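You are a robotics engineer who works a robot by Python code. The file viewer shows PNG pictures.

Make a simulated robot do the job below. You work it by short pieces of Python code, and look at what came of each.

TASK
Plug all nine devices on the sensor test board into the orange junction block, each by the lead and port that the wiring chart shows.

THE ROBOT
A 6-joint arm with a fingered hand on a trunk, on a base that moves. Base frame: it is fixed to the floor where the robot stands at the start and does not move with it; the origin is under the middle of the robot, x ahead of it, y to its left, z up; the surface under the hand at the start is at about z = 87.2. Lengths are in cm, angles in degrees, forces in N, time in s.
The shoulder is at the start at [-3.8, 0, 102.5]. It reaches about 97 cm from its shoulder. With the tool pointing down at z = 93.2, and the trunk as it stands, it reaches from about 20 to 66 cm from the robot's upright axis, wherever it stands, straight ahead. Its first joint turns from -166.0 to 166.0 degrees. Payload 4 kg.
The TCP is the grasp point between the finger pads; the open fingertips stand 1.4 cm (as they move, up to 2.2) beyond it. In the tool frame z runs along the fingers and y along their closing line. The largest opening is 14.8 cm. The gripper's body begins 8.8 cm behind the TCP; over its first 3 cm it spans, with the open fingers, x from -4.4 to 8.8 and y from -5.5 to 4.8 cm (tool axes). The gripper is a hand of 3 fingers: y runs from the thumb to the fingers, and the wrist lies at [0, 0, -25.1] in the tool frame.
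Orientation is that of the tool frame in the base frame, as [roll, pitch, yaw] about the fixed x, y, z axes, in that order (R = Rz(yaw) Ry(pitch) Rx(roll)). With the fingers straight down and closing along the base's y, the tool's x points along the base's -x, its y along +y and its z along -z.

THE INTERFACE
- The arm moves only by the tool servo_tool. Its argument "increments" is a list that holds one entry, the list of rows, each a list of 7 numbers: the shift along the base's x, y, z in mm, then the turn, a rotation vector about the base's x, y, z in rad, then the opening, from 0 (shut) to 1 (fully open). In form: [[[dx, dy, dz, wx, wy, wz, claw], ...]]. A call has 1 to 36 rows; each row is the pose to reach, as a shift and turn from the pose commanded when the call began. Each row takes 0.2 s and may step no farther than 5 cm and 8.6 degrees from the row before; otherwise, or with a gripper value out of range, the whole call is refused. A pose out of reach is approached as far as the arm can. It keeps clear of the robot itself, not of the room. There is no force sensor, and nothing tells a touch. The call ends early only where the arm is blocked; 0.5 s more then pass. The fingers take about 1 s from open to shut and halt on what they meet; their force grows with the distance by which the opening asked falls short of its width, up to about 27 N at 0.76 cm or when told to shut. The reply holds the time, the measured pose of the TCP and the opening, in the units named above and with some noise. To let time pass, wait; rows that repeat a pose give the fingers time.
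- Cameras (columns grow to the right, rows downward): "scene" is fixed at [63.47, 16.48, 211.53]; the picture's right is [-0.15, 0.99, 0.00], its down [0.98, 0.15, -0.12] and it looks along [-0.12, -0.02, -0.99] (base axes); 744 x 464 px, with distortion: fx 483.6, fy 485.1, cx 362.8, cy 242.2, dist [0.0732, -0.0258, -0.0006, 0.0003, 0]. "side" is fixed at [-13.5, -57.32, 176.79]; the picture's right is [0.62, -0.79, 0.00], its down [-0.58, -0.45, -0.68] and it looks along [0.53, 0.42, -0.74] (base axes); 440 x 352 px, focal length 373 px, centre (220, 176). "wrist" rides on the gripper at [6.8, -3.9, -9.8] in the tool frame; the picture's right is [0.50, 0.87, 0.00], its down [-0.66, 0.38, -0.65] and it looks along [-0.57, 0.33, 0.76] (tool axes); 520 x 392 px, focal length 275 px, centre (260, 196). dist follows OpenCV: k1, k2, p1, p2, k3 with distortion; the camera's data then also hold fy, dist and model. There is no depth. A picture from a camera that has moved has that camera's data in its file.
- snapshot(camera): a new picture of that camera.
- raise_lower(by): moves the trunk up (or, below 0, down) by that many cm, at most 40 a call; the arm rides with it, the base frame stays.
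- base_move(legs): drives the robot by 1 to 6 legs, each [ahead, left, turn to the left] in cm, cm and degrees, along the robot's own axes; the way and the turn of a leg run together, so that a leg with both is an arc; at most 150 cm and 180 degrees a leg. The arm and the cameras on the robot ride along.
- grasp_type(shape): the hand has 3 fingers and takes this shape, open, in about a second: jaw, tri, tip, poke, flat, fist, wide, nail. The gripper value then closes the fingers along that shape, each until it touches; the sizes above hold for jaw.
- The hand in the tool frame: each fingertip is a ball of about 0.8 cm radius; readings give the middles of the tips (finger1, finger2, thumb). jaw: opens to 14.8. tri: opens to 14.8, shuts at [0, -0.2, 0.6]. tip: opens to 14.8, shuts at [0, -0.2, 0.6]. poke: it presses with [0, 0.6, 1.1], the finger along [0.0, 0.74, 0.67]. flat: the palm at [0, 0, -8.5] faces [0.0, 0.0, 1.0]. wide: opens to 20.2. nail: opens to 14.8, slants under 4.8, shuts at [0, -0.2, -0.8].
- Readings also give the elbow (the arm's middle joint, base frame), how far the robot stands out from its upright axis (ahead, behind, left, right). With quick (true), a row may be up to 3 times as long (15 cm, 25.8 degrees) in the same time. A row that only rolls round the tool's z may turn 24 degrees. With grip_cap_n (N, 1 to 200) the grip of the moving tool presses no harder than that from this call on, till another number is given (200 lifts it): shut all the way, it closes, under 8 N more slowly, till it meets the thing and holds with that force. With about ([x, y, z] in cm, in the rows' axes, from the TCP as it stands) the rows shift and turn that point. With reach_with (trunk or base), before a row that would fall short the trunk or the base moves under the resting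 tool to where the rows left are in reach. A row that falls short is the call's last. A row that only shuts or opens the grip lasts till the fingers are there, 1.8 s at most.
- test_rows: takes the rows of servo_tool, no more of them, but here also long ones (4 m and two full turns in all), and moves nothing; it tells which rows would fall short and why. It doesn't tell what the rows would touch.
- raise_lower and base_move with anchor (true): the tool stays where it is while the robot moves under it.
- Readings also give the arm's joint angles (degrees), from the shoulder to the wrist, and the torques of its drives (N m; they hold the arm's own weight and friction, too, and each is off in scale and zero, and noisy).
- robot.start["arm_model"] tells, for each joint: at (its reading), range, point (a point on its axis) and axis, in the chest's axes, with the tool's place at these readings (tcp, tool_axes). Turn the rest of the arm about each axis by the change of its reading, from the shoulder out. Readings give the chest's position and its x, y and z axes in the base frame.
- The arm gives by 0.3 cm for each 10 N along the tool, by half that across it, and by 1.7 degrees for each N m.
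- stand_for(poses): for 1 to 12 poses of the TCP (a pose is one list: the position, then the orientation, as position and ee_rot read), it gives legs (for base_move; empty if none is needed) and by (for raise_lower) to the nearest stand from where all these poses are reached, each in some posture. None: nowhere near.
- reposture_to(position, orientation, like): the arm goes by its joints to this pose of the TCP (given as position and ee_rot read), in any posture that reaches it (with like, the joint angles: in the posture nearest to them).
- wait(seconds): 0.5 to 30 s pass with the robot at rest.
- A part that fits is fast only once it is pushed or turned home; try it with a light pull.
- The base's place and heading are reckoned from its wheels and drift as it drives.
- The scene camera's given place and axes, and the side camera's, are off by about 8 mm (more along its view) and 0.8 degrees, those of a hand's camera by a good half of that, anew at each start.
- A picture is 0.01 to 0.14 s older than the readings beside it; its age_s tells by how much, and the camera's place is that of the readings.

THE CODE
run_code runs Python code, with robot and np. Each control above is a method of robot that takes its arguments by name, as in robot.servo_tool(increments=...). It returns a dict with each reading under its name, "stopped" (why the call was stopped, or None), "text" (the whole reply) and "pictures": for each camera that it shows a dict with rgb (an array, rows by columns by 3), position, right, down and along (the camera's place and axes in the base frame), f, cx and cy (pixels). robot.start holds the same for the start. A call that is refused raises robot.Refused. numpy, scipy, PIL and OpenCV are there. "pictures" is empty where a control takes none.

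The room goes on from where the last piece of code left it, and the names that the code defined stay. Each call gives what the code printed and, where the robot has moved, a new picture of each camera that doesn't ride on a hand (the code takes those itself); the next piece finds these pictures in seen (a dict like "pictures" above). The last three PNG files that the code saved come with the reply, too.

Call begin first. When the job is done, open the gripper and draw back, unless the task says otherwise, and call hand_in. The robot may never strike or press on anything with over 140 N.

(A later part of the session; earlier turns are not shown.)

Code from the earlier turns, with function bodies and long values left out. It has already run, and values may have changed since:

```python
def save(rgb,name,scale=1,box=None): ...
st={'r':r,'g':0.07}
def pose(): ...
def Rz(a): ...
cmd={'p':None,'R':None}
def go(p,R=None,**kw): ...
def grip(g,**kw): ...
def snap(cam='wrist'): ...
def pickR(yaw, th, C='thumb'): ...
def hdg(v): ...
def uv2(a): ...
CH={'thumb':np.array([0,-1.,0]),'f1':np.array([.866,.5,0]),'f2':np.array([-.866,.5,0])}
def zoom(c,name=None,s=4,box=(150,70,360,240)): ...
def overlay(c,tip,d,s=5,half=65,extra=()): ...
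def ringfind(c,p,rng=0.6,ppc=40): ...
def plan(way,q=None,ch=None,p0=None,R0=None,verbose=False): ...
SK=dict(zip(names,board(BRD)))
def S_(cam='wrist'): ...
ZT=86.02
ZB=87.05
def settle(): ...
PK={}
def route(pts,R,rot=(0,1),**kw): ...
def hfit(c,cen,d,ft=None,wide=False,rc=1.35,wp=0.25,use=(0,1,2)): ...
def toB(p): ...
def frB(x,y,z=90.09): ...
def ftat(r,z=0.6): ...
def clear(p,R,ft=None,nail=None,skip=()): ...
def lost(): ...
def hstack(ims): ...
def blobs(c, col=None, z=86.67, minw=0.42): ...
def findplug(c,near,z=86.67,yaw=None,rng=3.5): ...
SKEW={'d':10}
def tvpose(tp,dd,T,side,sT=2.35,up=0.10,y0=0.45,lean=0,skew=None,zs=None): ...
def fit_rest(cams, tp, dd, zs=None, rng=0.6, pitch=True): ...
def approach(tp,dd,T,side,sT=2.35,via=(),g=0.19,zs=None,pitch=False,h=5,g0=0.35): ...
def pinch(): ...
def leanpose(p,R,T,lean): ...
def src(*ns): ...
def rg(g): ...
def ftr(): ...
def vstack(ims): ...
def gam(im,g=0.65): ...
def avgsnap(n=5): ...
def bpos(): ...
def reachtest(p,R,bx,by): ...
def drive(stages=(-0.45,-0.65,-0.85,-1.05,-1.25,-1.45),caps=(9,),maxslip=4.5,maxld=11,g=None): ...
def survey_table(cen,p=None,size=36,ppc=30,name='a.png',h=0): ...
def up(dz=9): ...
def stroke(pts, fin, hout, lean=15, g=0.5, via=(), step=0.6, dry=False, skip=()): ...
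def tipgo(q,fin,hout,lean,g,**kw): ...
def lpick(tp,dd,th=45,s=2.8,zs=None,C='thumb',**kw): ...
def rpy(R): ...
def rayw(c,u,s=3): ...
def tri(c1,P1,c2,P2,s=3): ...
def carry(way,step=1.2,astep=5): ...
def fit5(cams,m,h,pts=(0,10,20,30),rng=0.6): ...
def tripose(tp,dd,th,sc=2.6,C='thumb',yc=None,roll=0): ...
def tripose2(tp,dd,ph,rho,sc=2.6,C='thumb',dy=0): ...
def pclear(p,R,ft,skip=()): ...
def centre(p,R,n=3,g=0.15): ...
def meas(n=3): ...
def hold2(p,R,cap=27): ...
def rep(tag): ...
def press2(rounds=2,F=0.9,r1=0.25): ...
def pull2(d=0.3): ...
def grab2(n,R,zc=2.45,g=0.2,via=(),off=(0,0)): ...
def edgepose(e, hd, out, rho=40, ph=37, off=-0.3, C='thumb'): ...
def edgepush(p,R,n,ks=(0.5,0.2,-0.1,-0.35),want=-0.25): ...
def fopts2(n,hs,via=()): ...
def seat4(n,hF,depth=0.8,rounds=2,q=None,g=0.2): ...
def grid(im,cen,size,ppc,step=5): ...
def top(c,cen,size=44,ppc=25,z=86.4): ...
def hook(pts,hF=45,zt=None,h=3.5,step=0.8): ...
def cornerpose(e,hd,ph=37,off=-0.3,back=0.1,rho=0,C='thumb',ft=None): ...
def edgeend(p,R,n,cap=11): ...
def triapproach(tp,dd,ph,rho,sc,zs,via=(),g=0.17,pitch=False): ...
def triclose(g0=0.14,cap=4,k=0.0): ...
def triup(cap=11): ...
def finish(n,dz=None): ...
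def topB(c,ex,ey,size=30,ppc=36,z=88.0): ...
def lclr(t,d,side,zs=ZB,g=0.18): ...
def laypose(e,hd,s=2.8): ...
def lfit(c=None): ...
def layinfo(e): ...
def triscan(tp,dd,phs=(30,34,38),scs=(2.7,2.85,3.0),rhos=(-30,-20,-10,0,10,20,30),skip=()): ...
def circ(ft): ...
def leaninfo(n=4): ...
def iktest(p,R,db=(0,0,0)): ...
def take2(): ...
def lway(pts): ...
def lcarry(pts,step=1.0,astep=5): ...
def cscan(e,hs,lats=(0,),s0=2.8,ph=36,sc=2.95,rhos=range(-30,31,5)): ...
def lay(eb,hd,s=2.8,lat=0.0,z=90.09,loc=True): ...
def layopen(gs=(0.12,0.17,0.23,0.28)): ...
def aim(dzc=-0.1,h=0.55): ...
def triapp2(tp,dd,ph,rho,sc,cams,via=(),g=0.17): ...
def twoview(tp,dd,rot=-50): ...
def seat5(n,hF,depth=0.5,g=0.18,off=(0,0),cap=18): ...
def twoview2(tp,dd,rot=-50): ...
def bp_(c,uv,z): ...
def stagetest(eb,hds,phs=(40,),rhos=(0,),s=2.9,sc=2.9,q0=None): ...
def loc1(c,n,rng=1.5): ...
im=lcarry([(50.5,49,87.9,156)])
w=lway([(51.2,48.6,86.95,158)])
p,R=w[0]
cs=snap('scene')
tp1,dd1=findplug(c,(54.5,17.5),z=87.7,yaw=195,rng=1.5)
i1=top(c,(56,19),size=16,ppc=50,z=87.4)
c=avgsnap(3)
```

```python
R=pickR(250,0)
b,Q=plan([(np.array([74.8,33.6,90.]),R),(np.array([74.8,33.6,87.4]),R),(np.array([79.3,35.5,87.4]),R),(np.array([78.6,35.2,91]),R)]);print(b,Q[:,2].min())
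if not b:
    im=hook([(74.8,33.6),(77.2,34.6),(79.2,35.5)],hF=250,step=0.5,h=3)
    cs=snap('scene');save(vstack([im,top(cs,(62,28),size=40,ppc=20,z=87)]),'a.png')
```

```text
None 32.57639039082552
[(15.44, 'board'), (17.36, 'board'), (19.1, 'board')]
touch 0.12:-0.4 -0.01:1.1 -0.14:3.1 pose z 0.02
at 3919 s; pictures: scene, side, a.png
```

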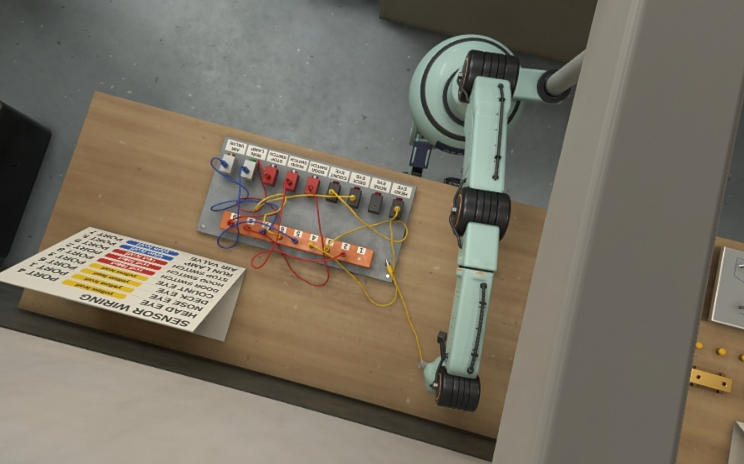

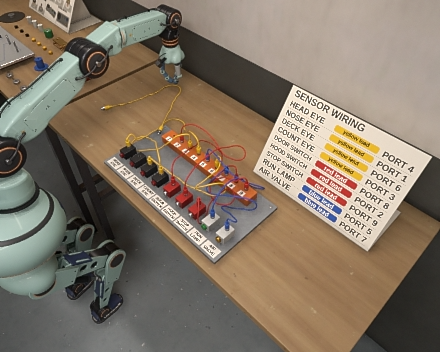

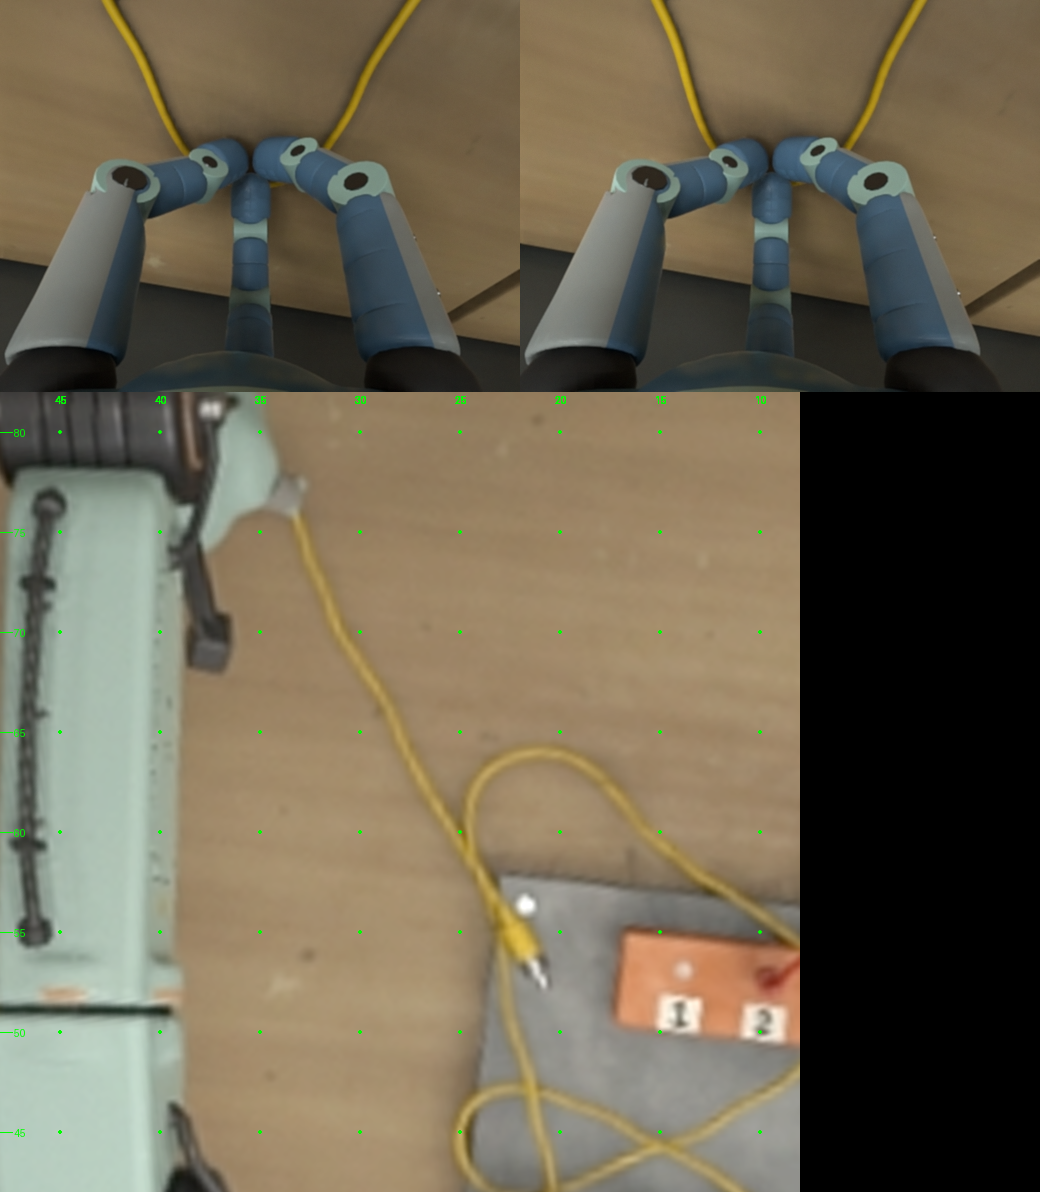

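```python
route([np.array([70,32,96.]),np.array([55,22.5,94.5])],pickR(285,0),g=0.6);settle();c=avgsnap(3)
print([(b[0].round(1)) for b in blobs(c,None,87.7)])
tp1,dd1=findplug(c,(54.8,21.2),z=87.7,yaw=210,rng=2);print(toB(tp1))
save(hstack([top(c,(55,21),size=14,ppc=50,z=87.6),gam(zoom(c,s=2,box=(0,0,520,392)))]),'a.png');save(overlay(c,tp1,dd1,s=6,half=60),'b.png')
```

```text
[array([55.5, 21.7, 87.7]), array([59.3, 23.5, 87.7])]
plug [52.65 19.84 87.7 ] -150.1 0.68
[-1.58 23.32 87.7 ]
at 3922 s; pictures: scene, side, a.png, b.png
```

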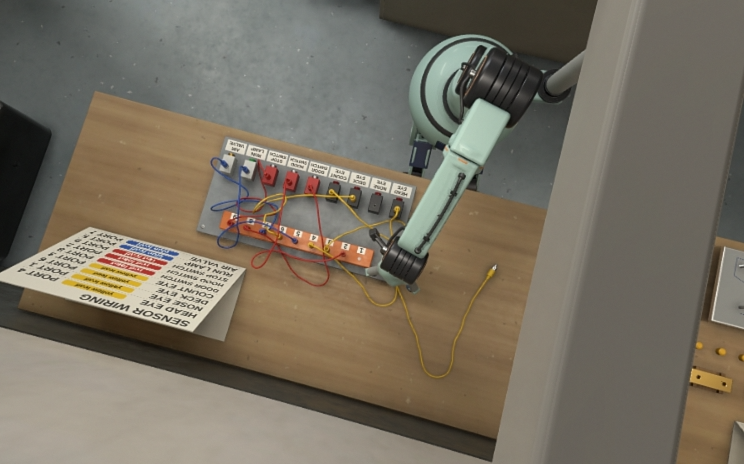

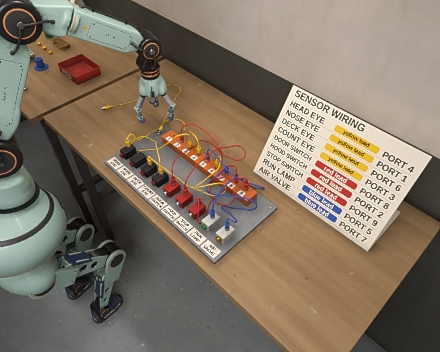

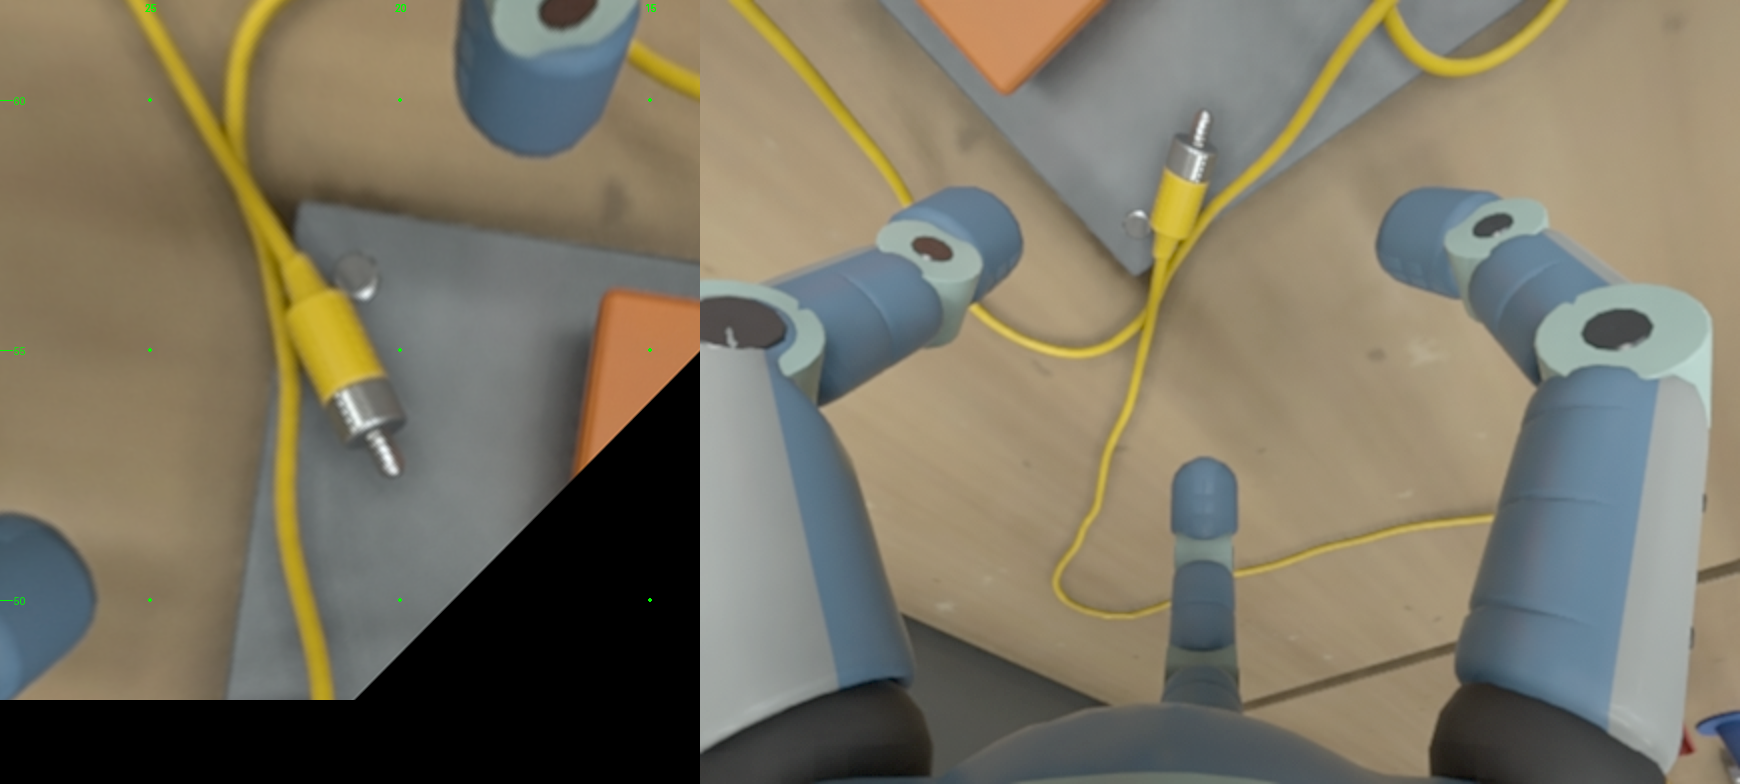

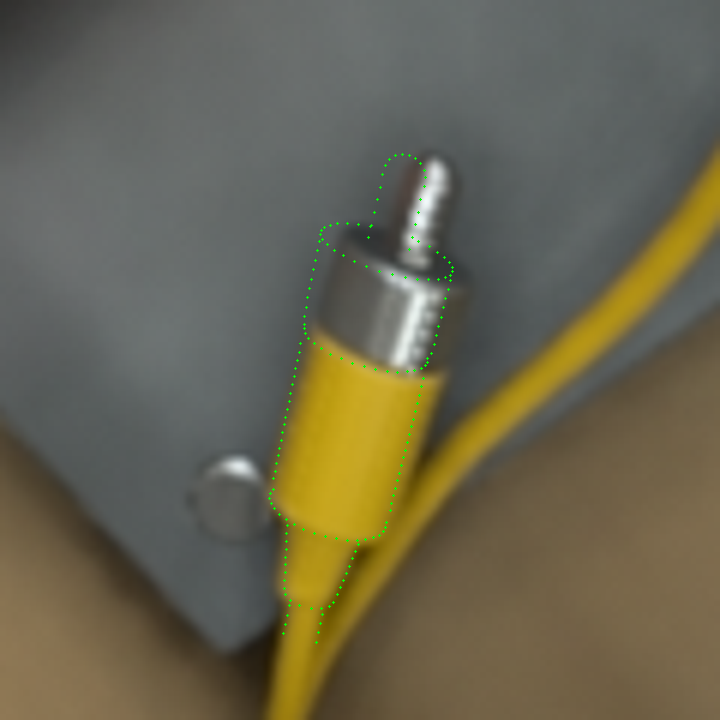

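```python
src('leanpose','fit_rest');print(SKEW,rg(0.19),rg(0.25))
tp1=np.array([52.55,20.1,87.7]);dd1=uv2(207)
im=approach(tp1,dd1,'thumb',+1,sT=2.3,g=0.25,g0=0.35,h=4,zs=ZB)
c=PK['low'];FT=pose()[0]+(pose()[1]@np.array(st['r']['fingertips']).T).T;print(FT.round(2))
save(hstack([im,gam(zoom(c,s=5,box=(160,70,340,240)))]),'a.png')
```

```text
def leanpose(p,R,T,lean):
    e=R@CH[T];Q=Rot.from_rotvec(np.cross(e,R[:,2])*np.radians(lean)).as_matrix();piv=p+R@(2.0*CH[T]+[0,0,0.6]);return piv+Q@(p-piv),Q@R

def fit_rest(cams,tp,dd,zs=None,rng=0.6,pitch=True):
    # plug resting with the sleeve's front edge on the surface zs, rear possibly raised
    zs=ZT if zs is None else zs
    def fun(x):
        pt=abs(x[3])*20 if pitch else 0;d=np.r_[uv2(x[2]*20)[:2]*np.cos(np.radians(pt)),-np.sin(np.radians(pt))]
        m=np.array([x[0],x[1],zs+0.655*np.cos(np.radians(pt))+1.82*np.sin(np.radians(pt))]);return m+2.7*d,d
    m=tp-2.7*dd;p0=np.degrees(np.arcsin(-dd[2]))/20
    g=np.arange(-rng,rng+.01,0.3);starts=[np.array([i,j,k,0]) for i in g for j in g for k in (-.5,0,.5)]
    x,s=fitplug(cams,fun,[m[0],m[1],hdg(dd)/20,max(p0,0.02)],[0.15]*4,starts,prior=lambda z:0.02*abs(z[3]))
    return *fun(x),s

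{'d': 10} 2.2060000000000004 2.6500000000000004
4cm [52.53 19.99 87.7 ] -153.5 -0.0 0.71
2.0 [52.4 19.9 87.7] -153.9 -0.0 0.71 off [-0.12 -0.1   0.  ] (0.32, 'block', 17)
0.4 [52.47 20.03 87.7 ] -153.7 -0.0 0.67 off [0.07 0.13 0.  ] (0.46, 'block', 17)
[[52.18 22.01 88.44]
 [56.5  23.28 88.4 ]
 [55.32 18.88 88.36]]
at 3928 s; pictures: scene, side, a.png
```

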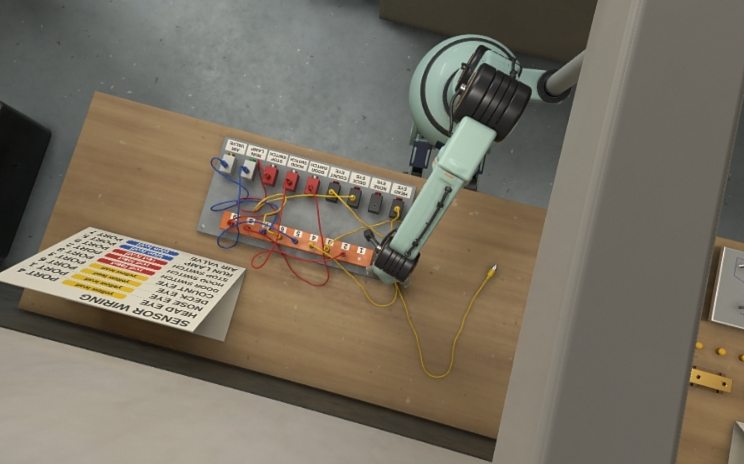

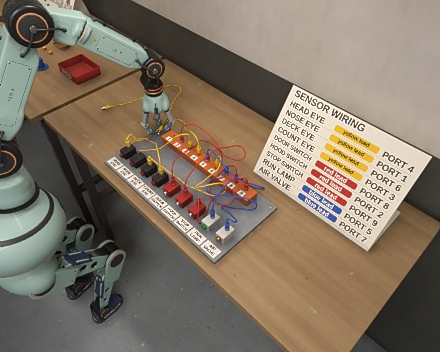

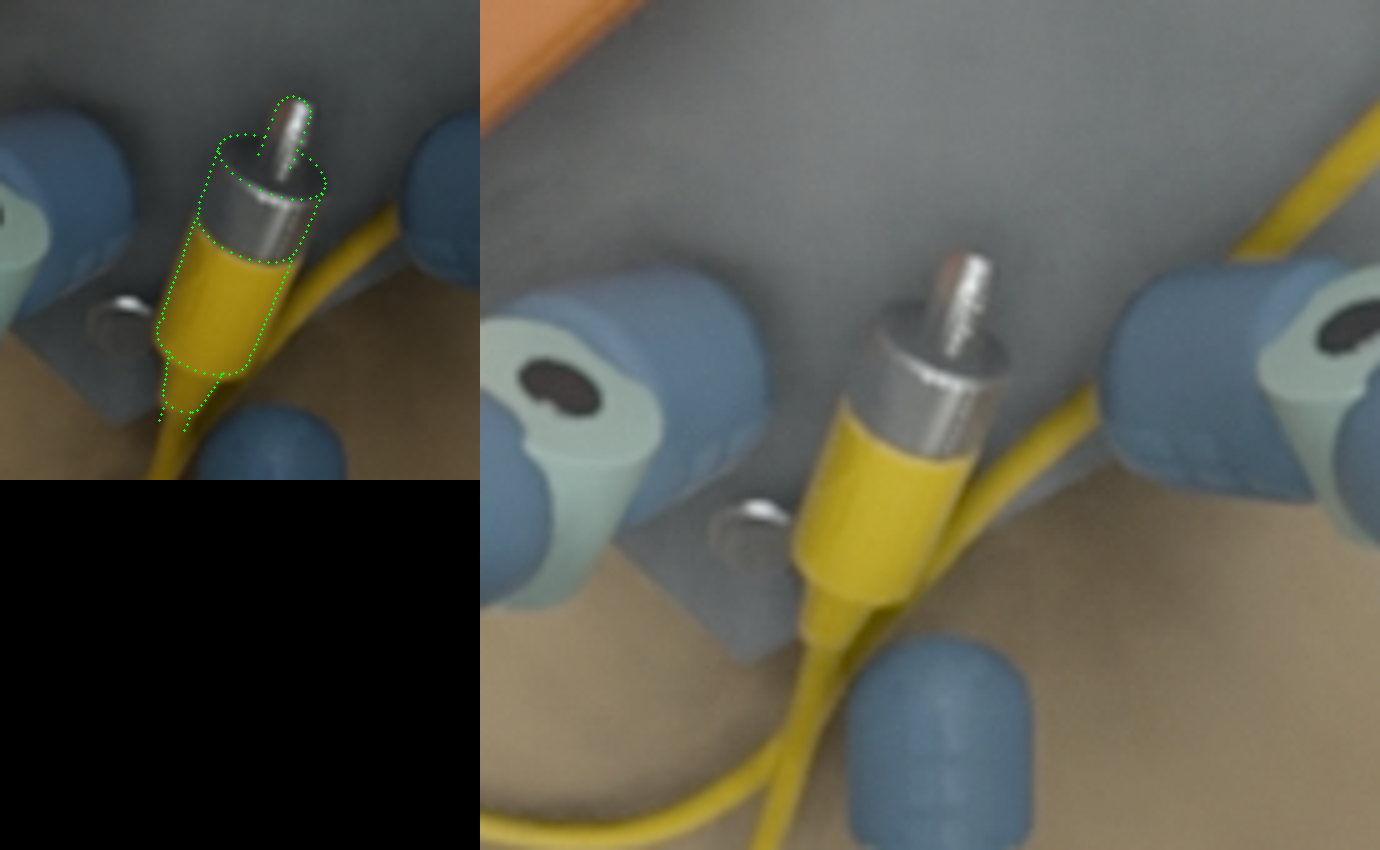

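```python
p,R,dd=PK['p'],PK['R'],PK['dd']
f2=p+R@np.array(st['r']['fingertips'][1]);Q=Rz(8)
pa=f2+Q@(p-f2)+0.35*dd;Ra=Q@R;print(clear(pa+[0,0,0.1],Ra,skip=('table','board')))
go(pa+[0,0,0.55],Ra,step=0.3,astep=3,hold=1);go(pa+[0,0,-0.05],Ra,step=0.2,hold=2);c0=S_();print(pose()[0]-cmd['p'])
go(p+[0,0,-0.05]+R@(-0.1*CH['thumb']),R,step=0.15,astep=2,hold=2);c1=S_();print(pose()[0]-cmd['p'])
grip(0.19);c2=S_()
FT=pose()[0]+(pose()[1]@np.array(st['r']['fingertips']).T).T;print(FT.round(2))
save(hstack([gam(zoom(k,s=4,box=(180,70,340,240))) for k in (c0,c1,c2)]),'a.png')
```

```text
(0.57, 'block', 17)
[ 0.27 -0.04  0.37]
[ 0.22 -0.29  0.48]
[[52.53 21.99 88.2 ]
 [55.68 22.62 88.1 ]
 [55.07 19.81 88.18]]
at 3934 s; pictures: scene, side, a.png
```

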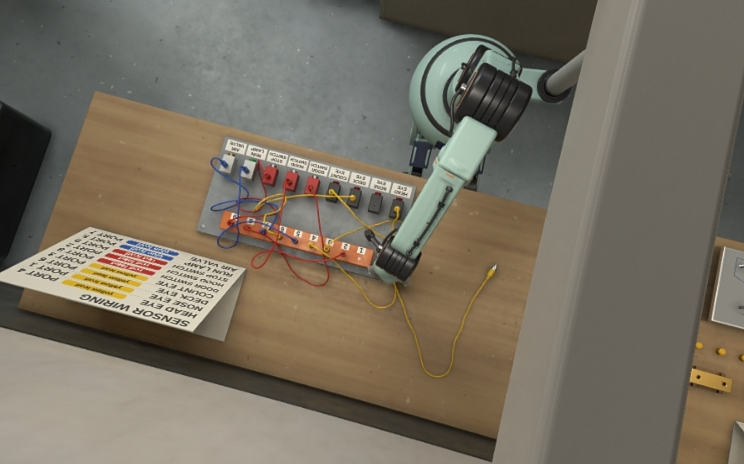

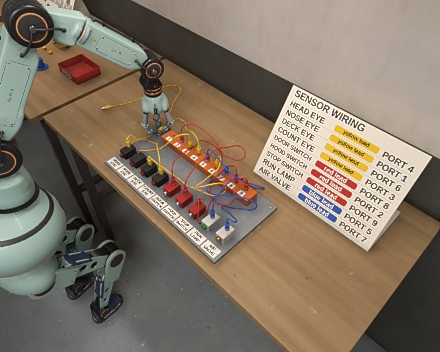

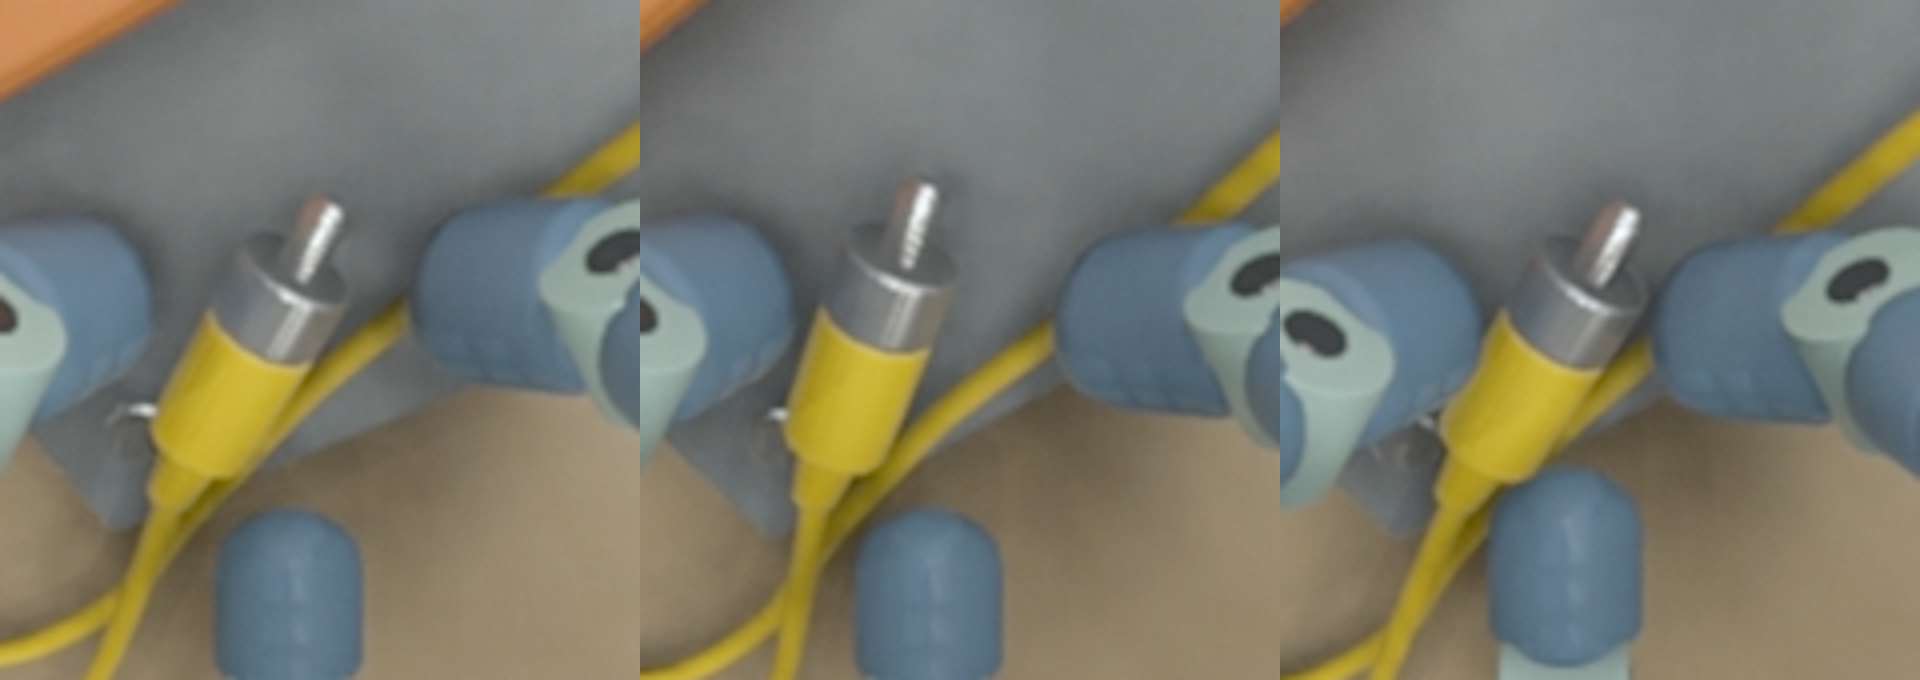

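```python
go(cmd['p']+[0,0,0.5],step=0.25);grip(0.25);go(cmd['p']+[0,0,1.6],step=0.5,hold=1)
go(pa+[0,0,2.0],Ra,step=0.4,astep=3,hold=2);settle();c=avgsnap(3)
tp,dd,s=fit_rest([c],PK['tp'],PK['dd'],ZB,0.6,False);print(tp,hdg(dd),s)
FT=pose()[0]+(pose()[1]@np.array(st['r']['fingertips']).T).T;print(FT.round(2))
save(hstack([top(c,(54,21),size=12,ppc=60,z=87.3),top(c,(54,21),size=12,ppc=60,z=87.9),overlay(c,tp,dd,s=4,half=60)]),'a.png')
```

```text
[51.84 19.39 87.7 ] -149.3543254554121 0.7460572052442128
[[52.11 21.32 89.86]
 [56.27 23.27 89.82]
 [55.76 18.74 89.83]]
at 3939 s; pictures: scene, side, a.png
```

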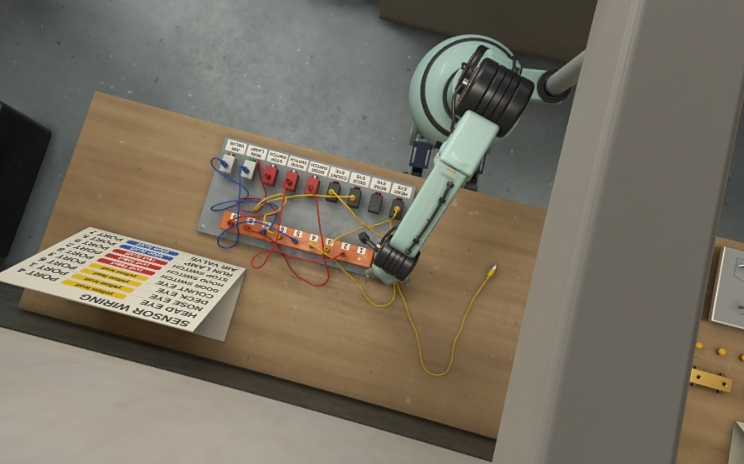

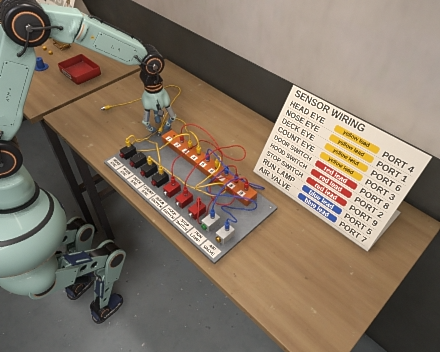

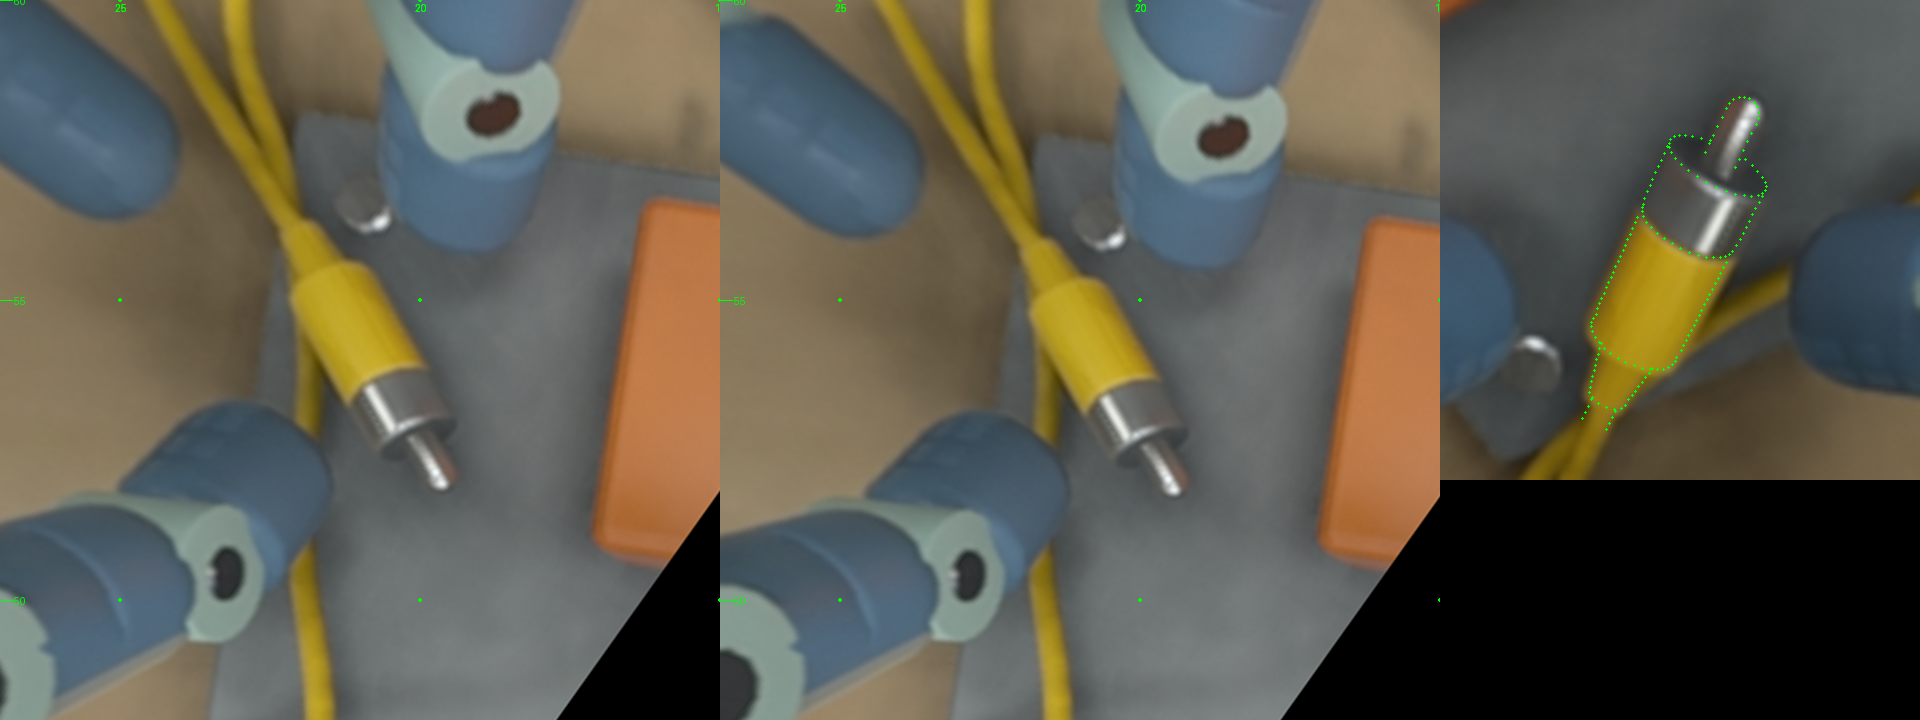

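```python
p,R=tvpose(tp+[0,0.05,0],dd,'thumb',1,2.3,zs=ZB);PK.update(tp=tp,dd=dd,p=p,R=R)
ft=np.array(st['r']['fingertips']);f2=p+R@ft[1];Q=Rz(6)
pa=f2+Q@(p-f2)+0.15*dd;Ra=Q@R
print((p+(R@ft.T).T).round(2),(pa+(Ra@ft.T).T).round(2),clear(pa,Ra,skip=('table','board')),clear(p,R,skip=('table','board')),clear(p,R,ftat(rg(0.19)),skip=('table','board')))
```

```text
[[51.1  21.39 87.83]
 [55.37 23.08 87.79]
 [54.59 18.59 87.8 ]] [[51.17 20.88 87.83]
 [55.25 23.   87.79]
 [54.93 18.46 87.8 ]] (0.1, 'block', 17) (-0.0, 'block', 17) (0.25, 'block', 17)
at 3939 s; pictures: none, as the robot has not moved
```

```python
grip(0.205);ft=np.array(st['r']['fingertips']);f2=p+R@ft[1];Q=Rz(6.5)
pa=f2+Q@(p-f2)+0.2*dd;Ra=Q@R
print((p+(R@ft.T).T).round(2),(pa+(Ra@ft.T).T).round(2),clear(pa,Ra,skip=('table','board')),clear(p,R,skip=('table','board')))
go(pa+[0,0,1.7],Ra,step=0.3,astep=3,hold=2);settle();e=pose()[0]-cmd['p'];e[2]=0;print(e)
go(pa-e+[0,0,1.0],Ra,step=0.3,hold=1);c00=S_()
go(pa-e+[0,0,-0.05],Ra,step=0.2,hold=2);c0=S_();print(pose()[0]-cmd['p'])
FT=pose()[0]+(pose()[1]@np.array(st['r']['fingertips']).T).T;print(FT.round(2))
save(hstack([gam(zoom(k,s=4,box=(180,70,340,240))) for k in (c00,c0)]),'a.png')
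```

```text
[[51.5  21.37 87.7 ]
 [55.08 22.73 87.83]
 [54.51 18.88 87.92]] [[51.5  20.87 87.7 ]
 [54.91 22.63 87.83]
 [54.78 18.74 87.92]] (0.25, 'block', 17) (0.21, 'block', 17)
[ 0.23 -0.07  0.  ]
[ 0.26 -0.02  0.28]
[[51.39 20.9  88.08]
 [55.   22.85 88.03]
 [54.74 18.79 88.07]]
at 3945 s; pictures: scene, side, a.png
```

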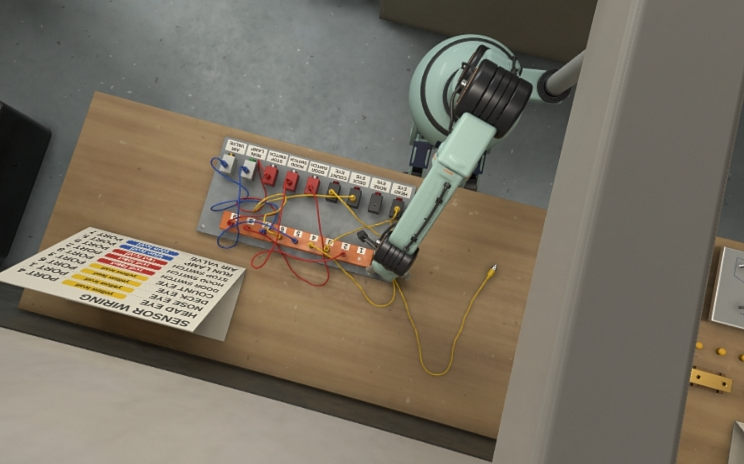

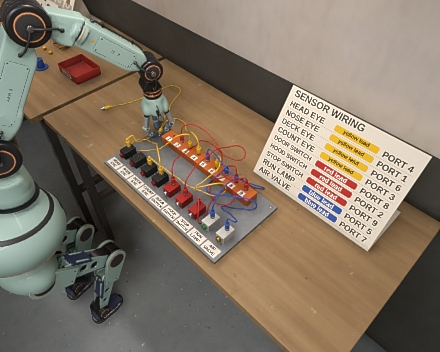

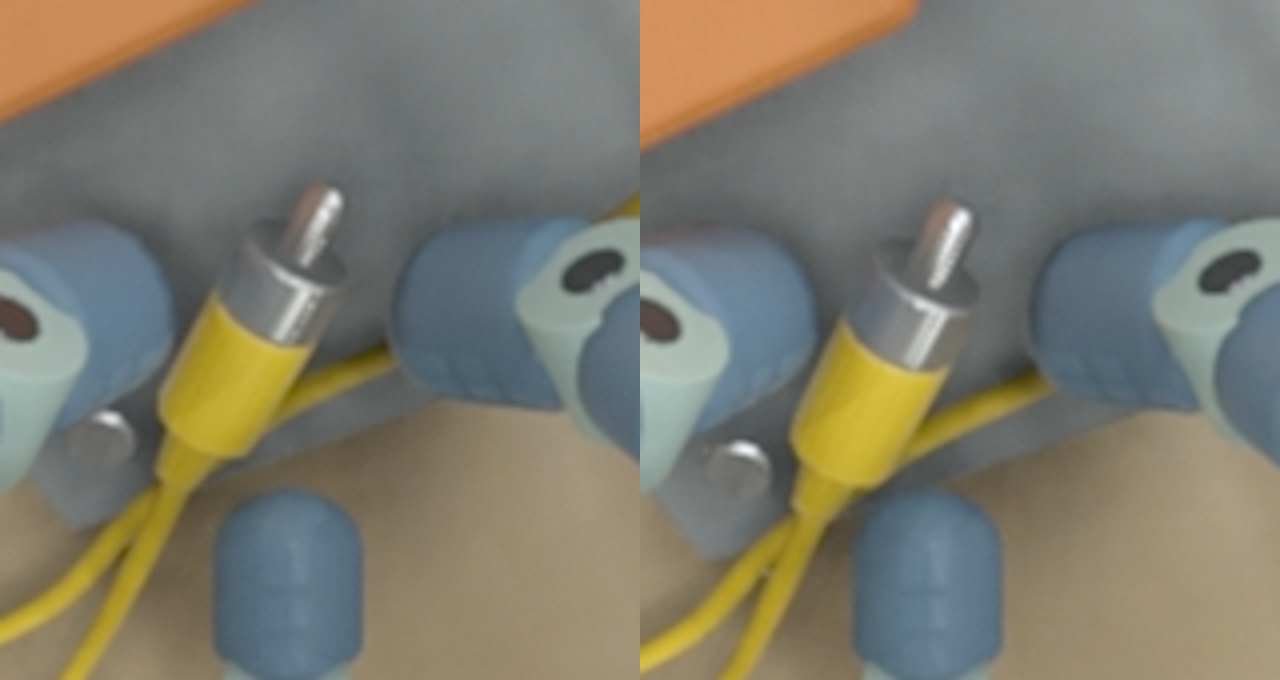

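```python
T='thumb';pp=p-e-R@(0.15*CH[T])+0.0*dd-0.15*dd
p1,R1=leanpose(pp,R,T,2);go(pa-e+[0,0,-0.2],Ra,step=0.2,hold=1);go(p1-[0,0,0.25],R1,step=0.15,astep=2,hold=2);c0=S_();print(pose()[0]-cmd['p'])
grip(0,grip_cap_n=2);c1=S_()
p2,R2=leanpose(pp,R,T,-1);go(p2-[0,0,0.35],R2,step=0.3,astep=2,hold=2);print(pose()[0]-cmd['p']);grip(0,grip_cap_n=6)
go(p2+[0,0,0.4],R2,step=0.25);go(pp+[0,0,2.0],R,step=0.6,hold=2);c=S_();PK['c']=c;print('lost',lost(),ftr())
im=hfit(c,R.T@(tp-2.4*dd-(pp+e)),R.T@dd,rc=1.33,wide=True,wp=0.12);print(pinch())
save(vstack([hstack([gam(zoom(k,s=4,box=(180,70,340,240))) for k in (c0,c1,c)]),hstack([gam(im),c['rgb']])]),'a.png')
```

```text
[ 0.41 -0.11  0.39]
[0.23 0.11 0.66]
lost False [1.22 1.56 1.67]
hfit tip [ 2.52 -0.97  1.1 ] dir [ 0.98 -0.2   0.01] phi 89.3 score 0.66 dist [1.53 1.39 1.25] s [1.86 4.12 2.33]
(np.float64(2.091707742510638), np.float64(0.5438579544864323), np.float64(2.6006537639601315))
at 3952 s; pictures: scene, side, a.png
```

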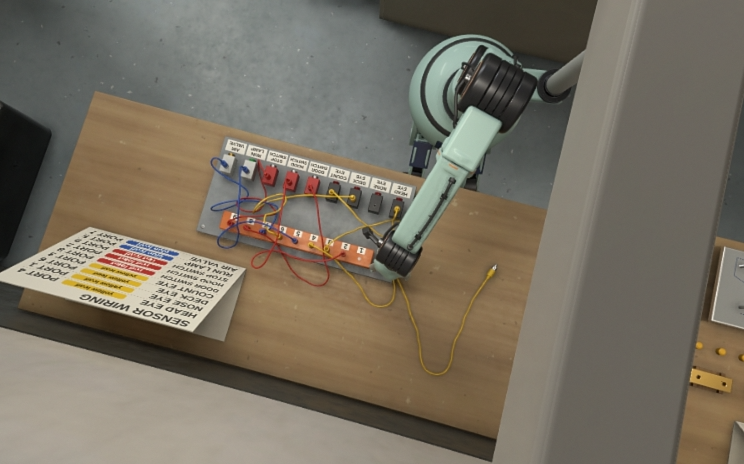

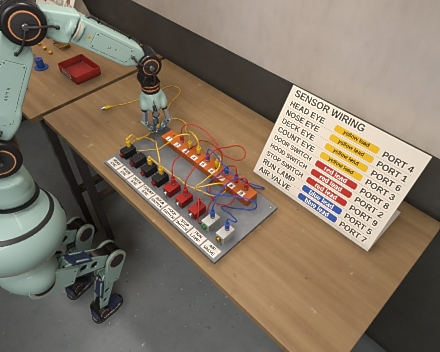

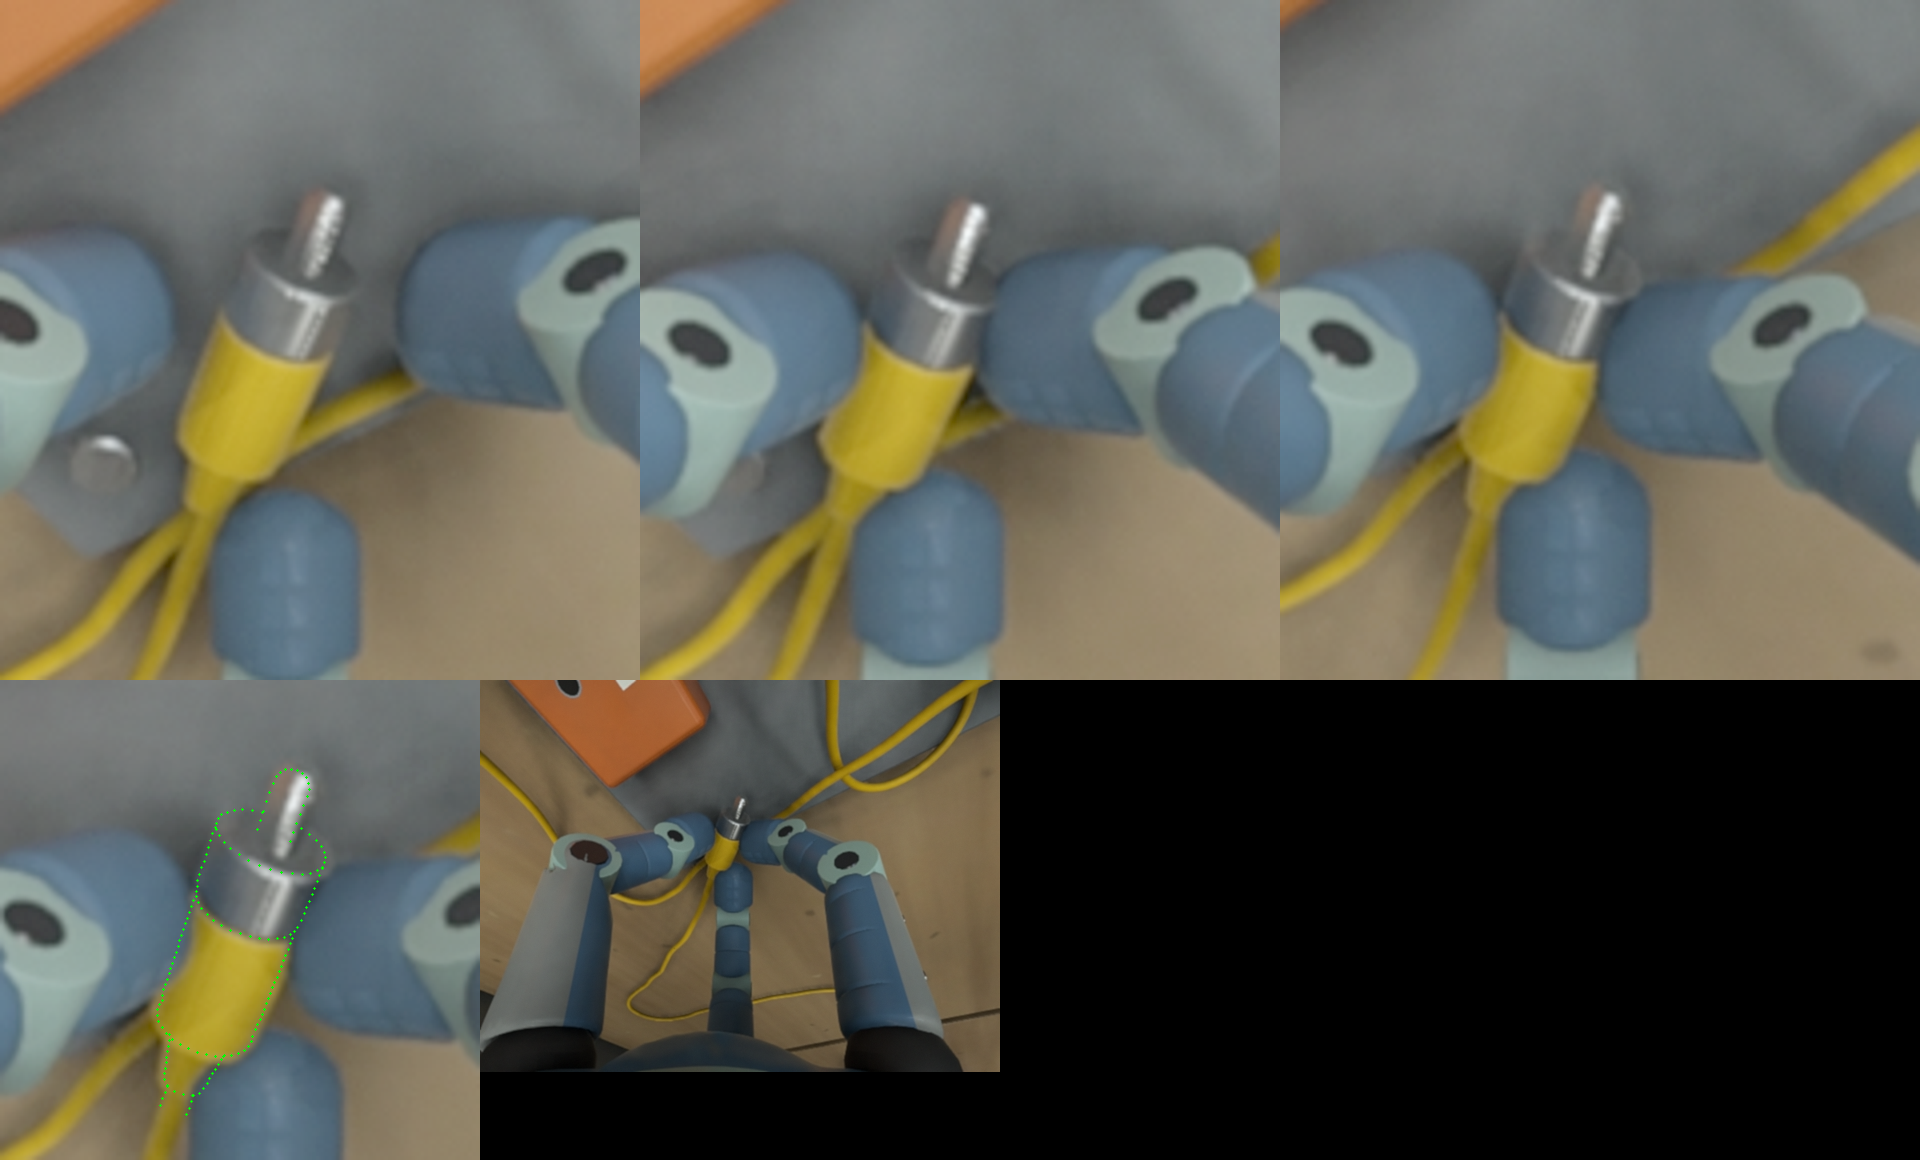

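```python
e=frB(1.45,19.85,90.09)
im=lcarry([(55,20.5,92.3,210),(57.5,16.5,92.6,214),(57.8,13.5,92.8,220),(54.2,14.6,92.6,217),(e[0]-0.2,e[1],92.3,215)])
cs=snap('scene');c=avgsnap(3);loc1(c,'p1',0.6)
save(hstack([im,top(cs,(66,28),size=40,ppc=19,z=86.5)]),'a.png');print(ftr(),pinch())
```

```text
None [  27.   17.   97.    6.   57. -144.] [(3.49, 'block'), (2.77, 'block'), (2.91, 'block'), (2.14, 'block'), (1.87, 'block')]
hfit tip [ 2.57 -0.79  1.02] dir [ 0.99 -0.15 -0.01] phi 90.7 score 0.70 dist [1.42 1.38 1.32] s [1.79 4.07 2.4 ]
hfit tip [ 2.54 -0.97  1.06] dir [ 0.98 -0.19 -0.  ] phi 90.2 score 0.72 dist [1.52 1.41 1.25] s [1.85 4.12 2.35]
hfit tip [ 2.67 -1.02  0.82] dir [ 0.98 -0.19 -0.02] phi 91.2 score 0.71 dist [1.47 1.48 1.18] s [1.99 4.26 2.48]
hfit tip [ 2.74 -1.06  0.69] dir [ 0.98 -0.19 -0.04] phi 92.1 score 0.81 dist [1.46 1.53 1.14] s [2.06 4.33 2.56]
hfit tip [ 2.64 -1.02  0.89] dir [ 0.98 -0.19 -0.02] phi 91.0 score 0.78 dist [1.49 1.46 1.19] s [1.96 4.23 2.45]
p1 [-0.    0.03  0.  ] 1.7
[1.22 1.56 1.67] (np.float64(2.2051731602565363), np.float64(0.39551311798561484), np.float64(2.6006537639601315))
at 3958 s; pictures: scene, side, a.png
```

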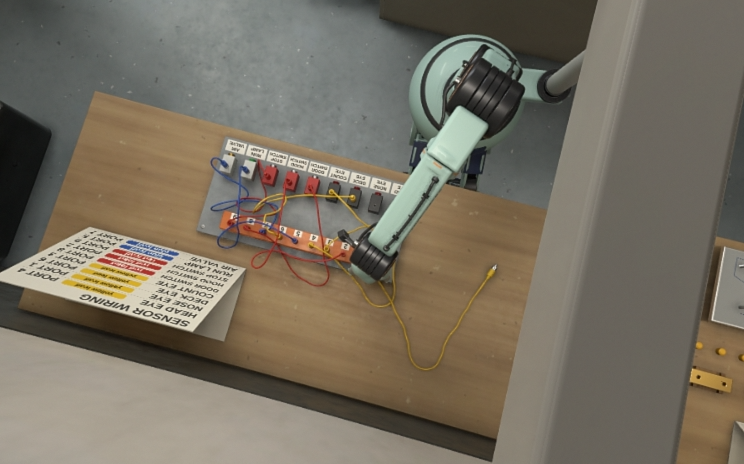

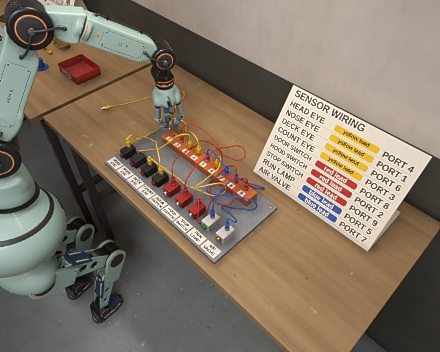

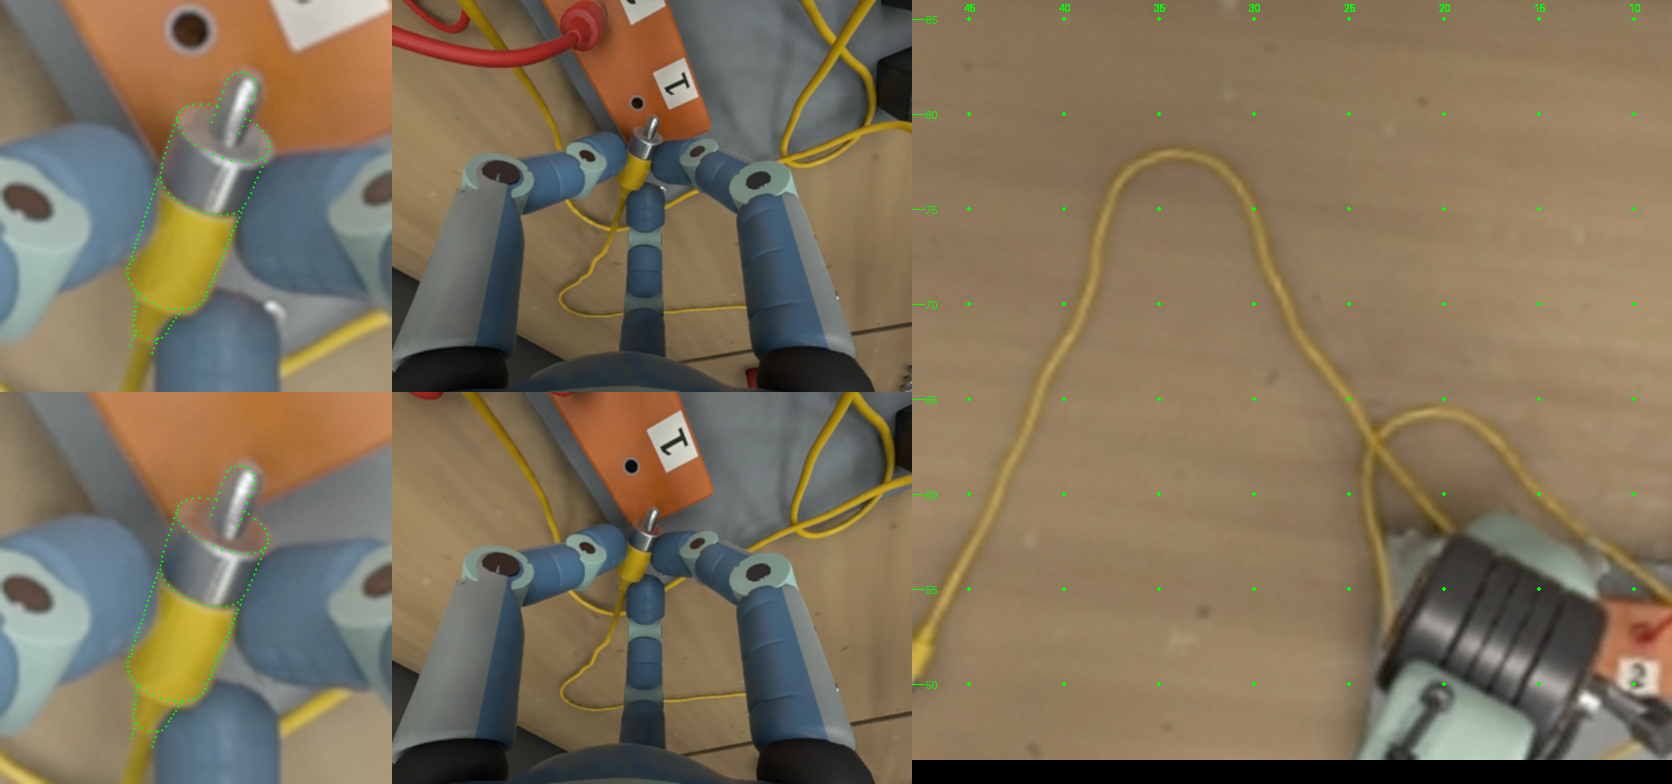

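```python
def laycheck(n,eb,c=None):
    c=avgsnap(3) if c is None else c;q,sr=ringfind(c,SK[n],0.4);off=(q-SK[n])*(sr>1.2);e=frB(eb[0],eb[1],90.09)+off
    R=pose()[1];t=pose()[0]+R@PK['htp'];d=R@PK['hd']
    tp,dd,s=fit_rest([c],t,d,90.09,0.6,False);v=e-tp
    print('ring',off.round(2),round(sr,2),'plug',toB(tp),round(hdg(dd)%360,1),round(s,2),'corner s %.2f lat %.2f'%(-(v@dd),np.cross(dd,v)[2]))
    return tp,dd,c
im=lay((1.45,19.85),218,s=3.1,lat=-0.12,loc=False)
tp,dd,c=laycheck('p1',(1.45,19.85));save(hstack([im,overlay(c,tp,dd,s=5,half=60)]),'a.png')
```

```text
hfit tip [ 2.64 -1.02  0.88] dir [ 0.98 -0.2  -0.02] phi 90.9 score 0.76 dist [1.49 1.46 1.18] s [1.97 4.23 2.45]
hfit tip [ 2.64 -1.02  0.9 ] dir [ 0.98 -0.19 -0.01] phi 90.7 score 0.78 dist [1.49 1.46 1.18] s [1.96 4.23 2.45]
hfit tip [ 2.63 -1.01  0.9 ] dir [ 0.98 -0.19 -0.01] phi 90.7 score 0.77 dist [1.49 1.46 1.19] s [1.95 4.22 2.44]
[54.65 16.08 91.67] (0.23, 'block', 14)
err [ 0.34  0.02 -0.13] corner at s 2.84 lateral -0.31 (left +) axis z 90.96
err [ 0.25 -0.07  0.1 ] corner at s 3.18 lateral -0.18 (left +) axis z 90.72
ring [ 0.03 -0.02  0.  ] 1.68 plug [-0.78 17.72 90.75] 217.3 0.78 corner s 3.08 lat 0.16
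at 3961 s; pictures: scene, side, a.png
```

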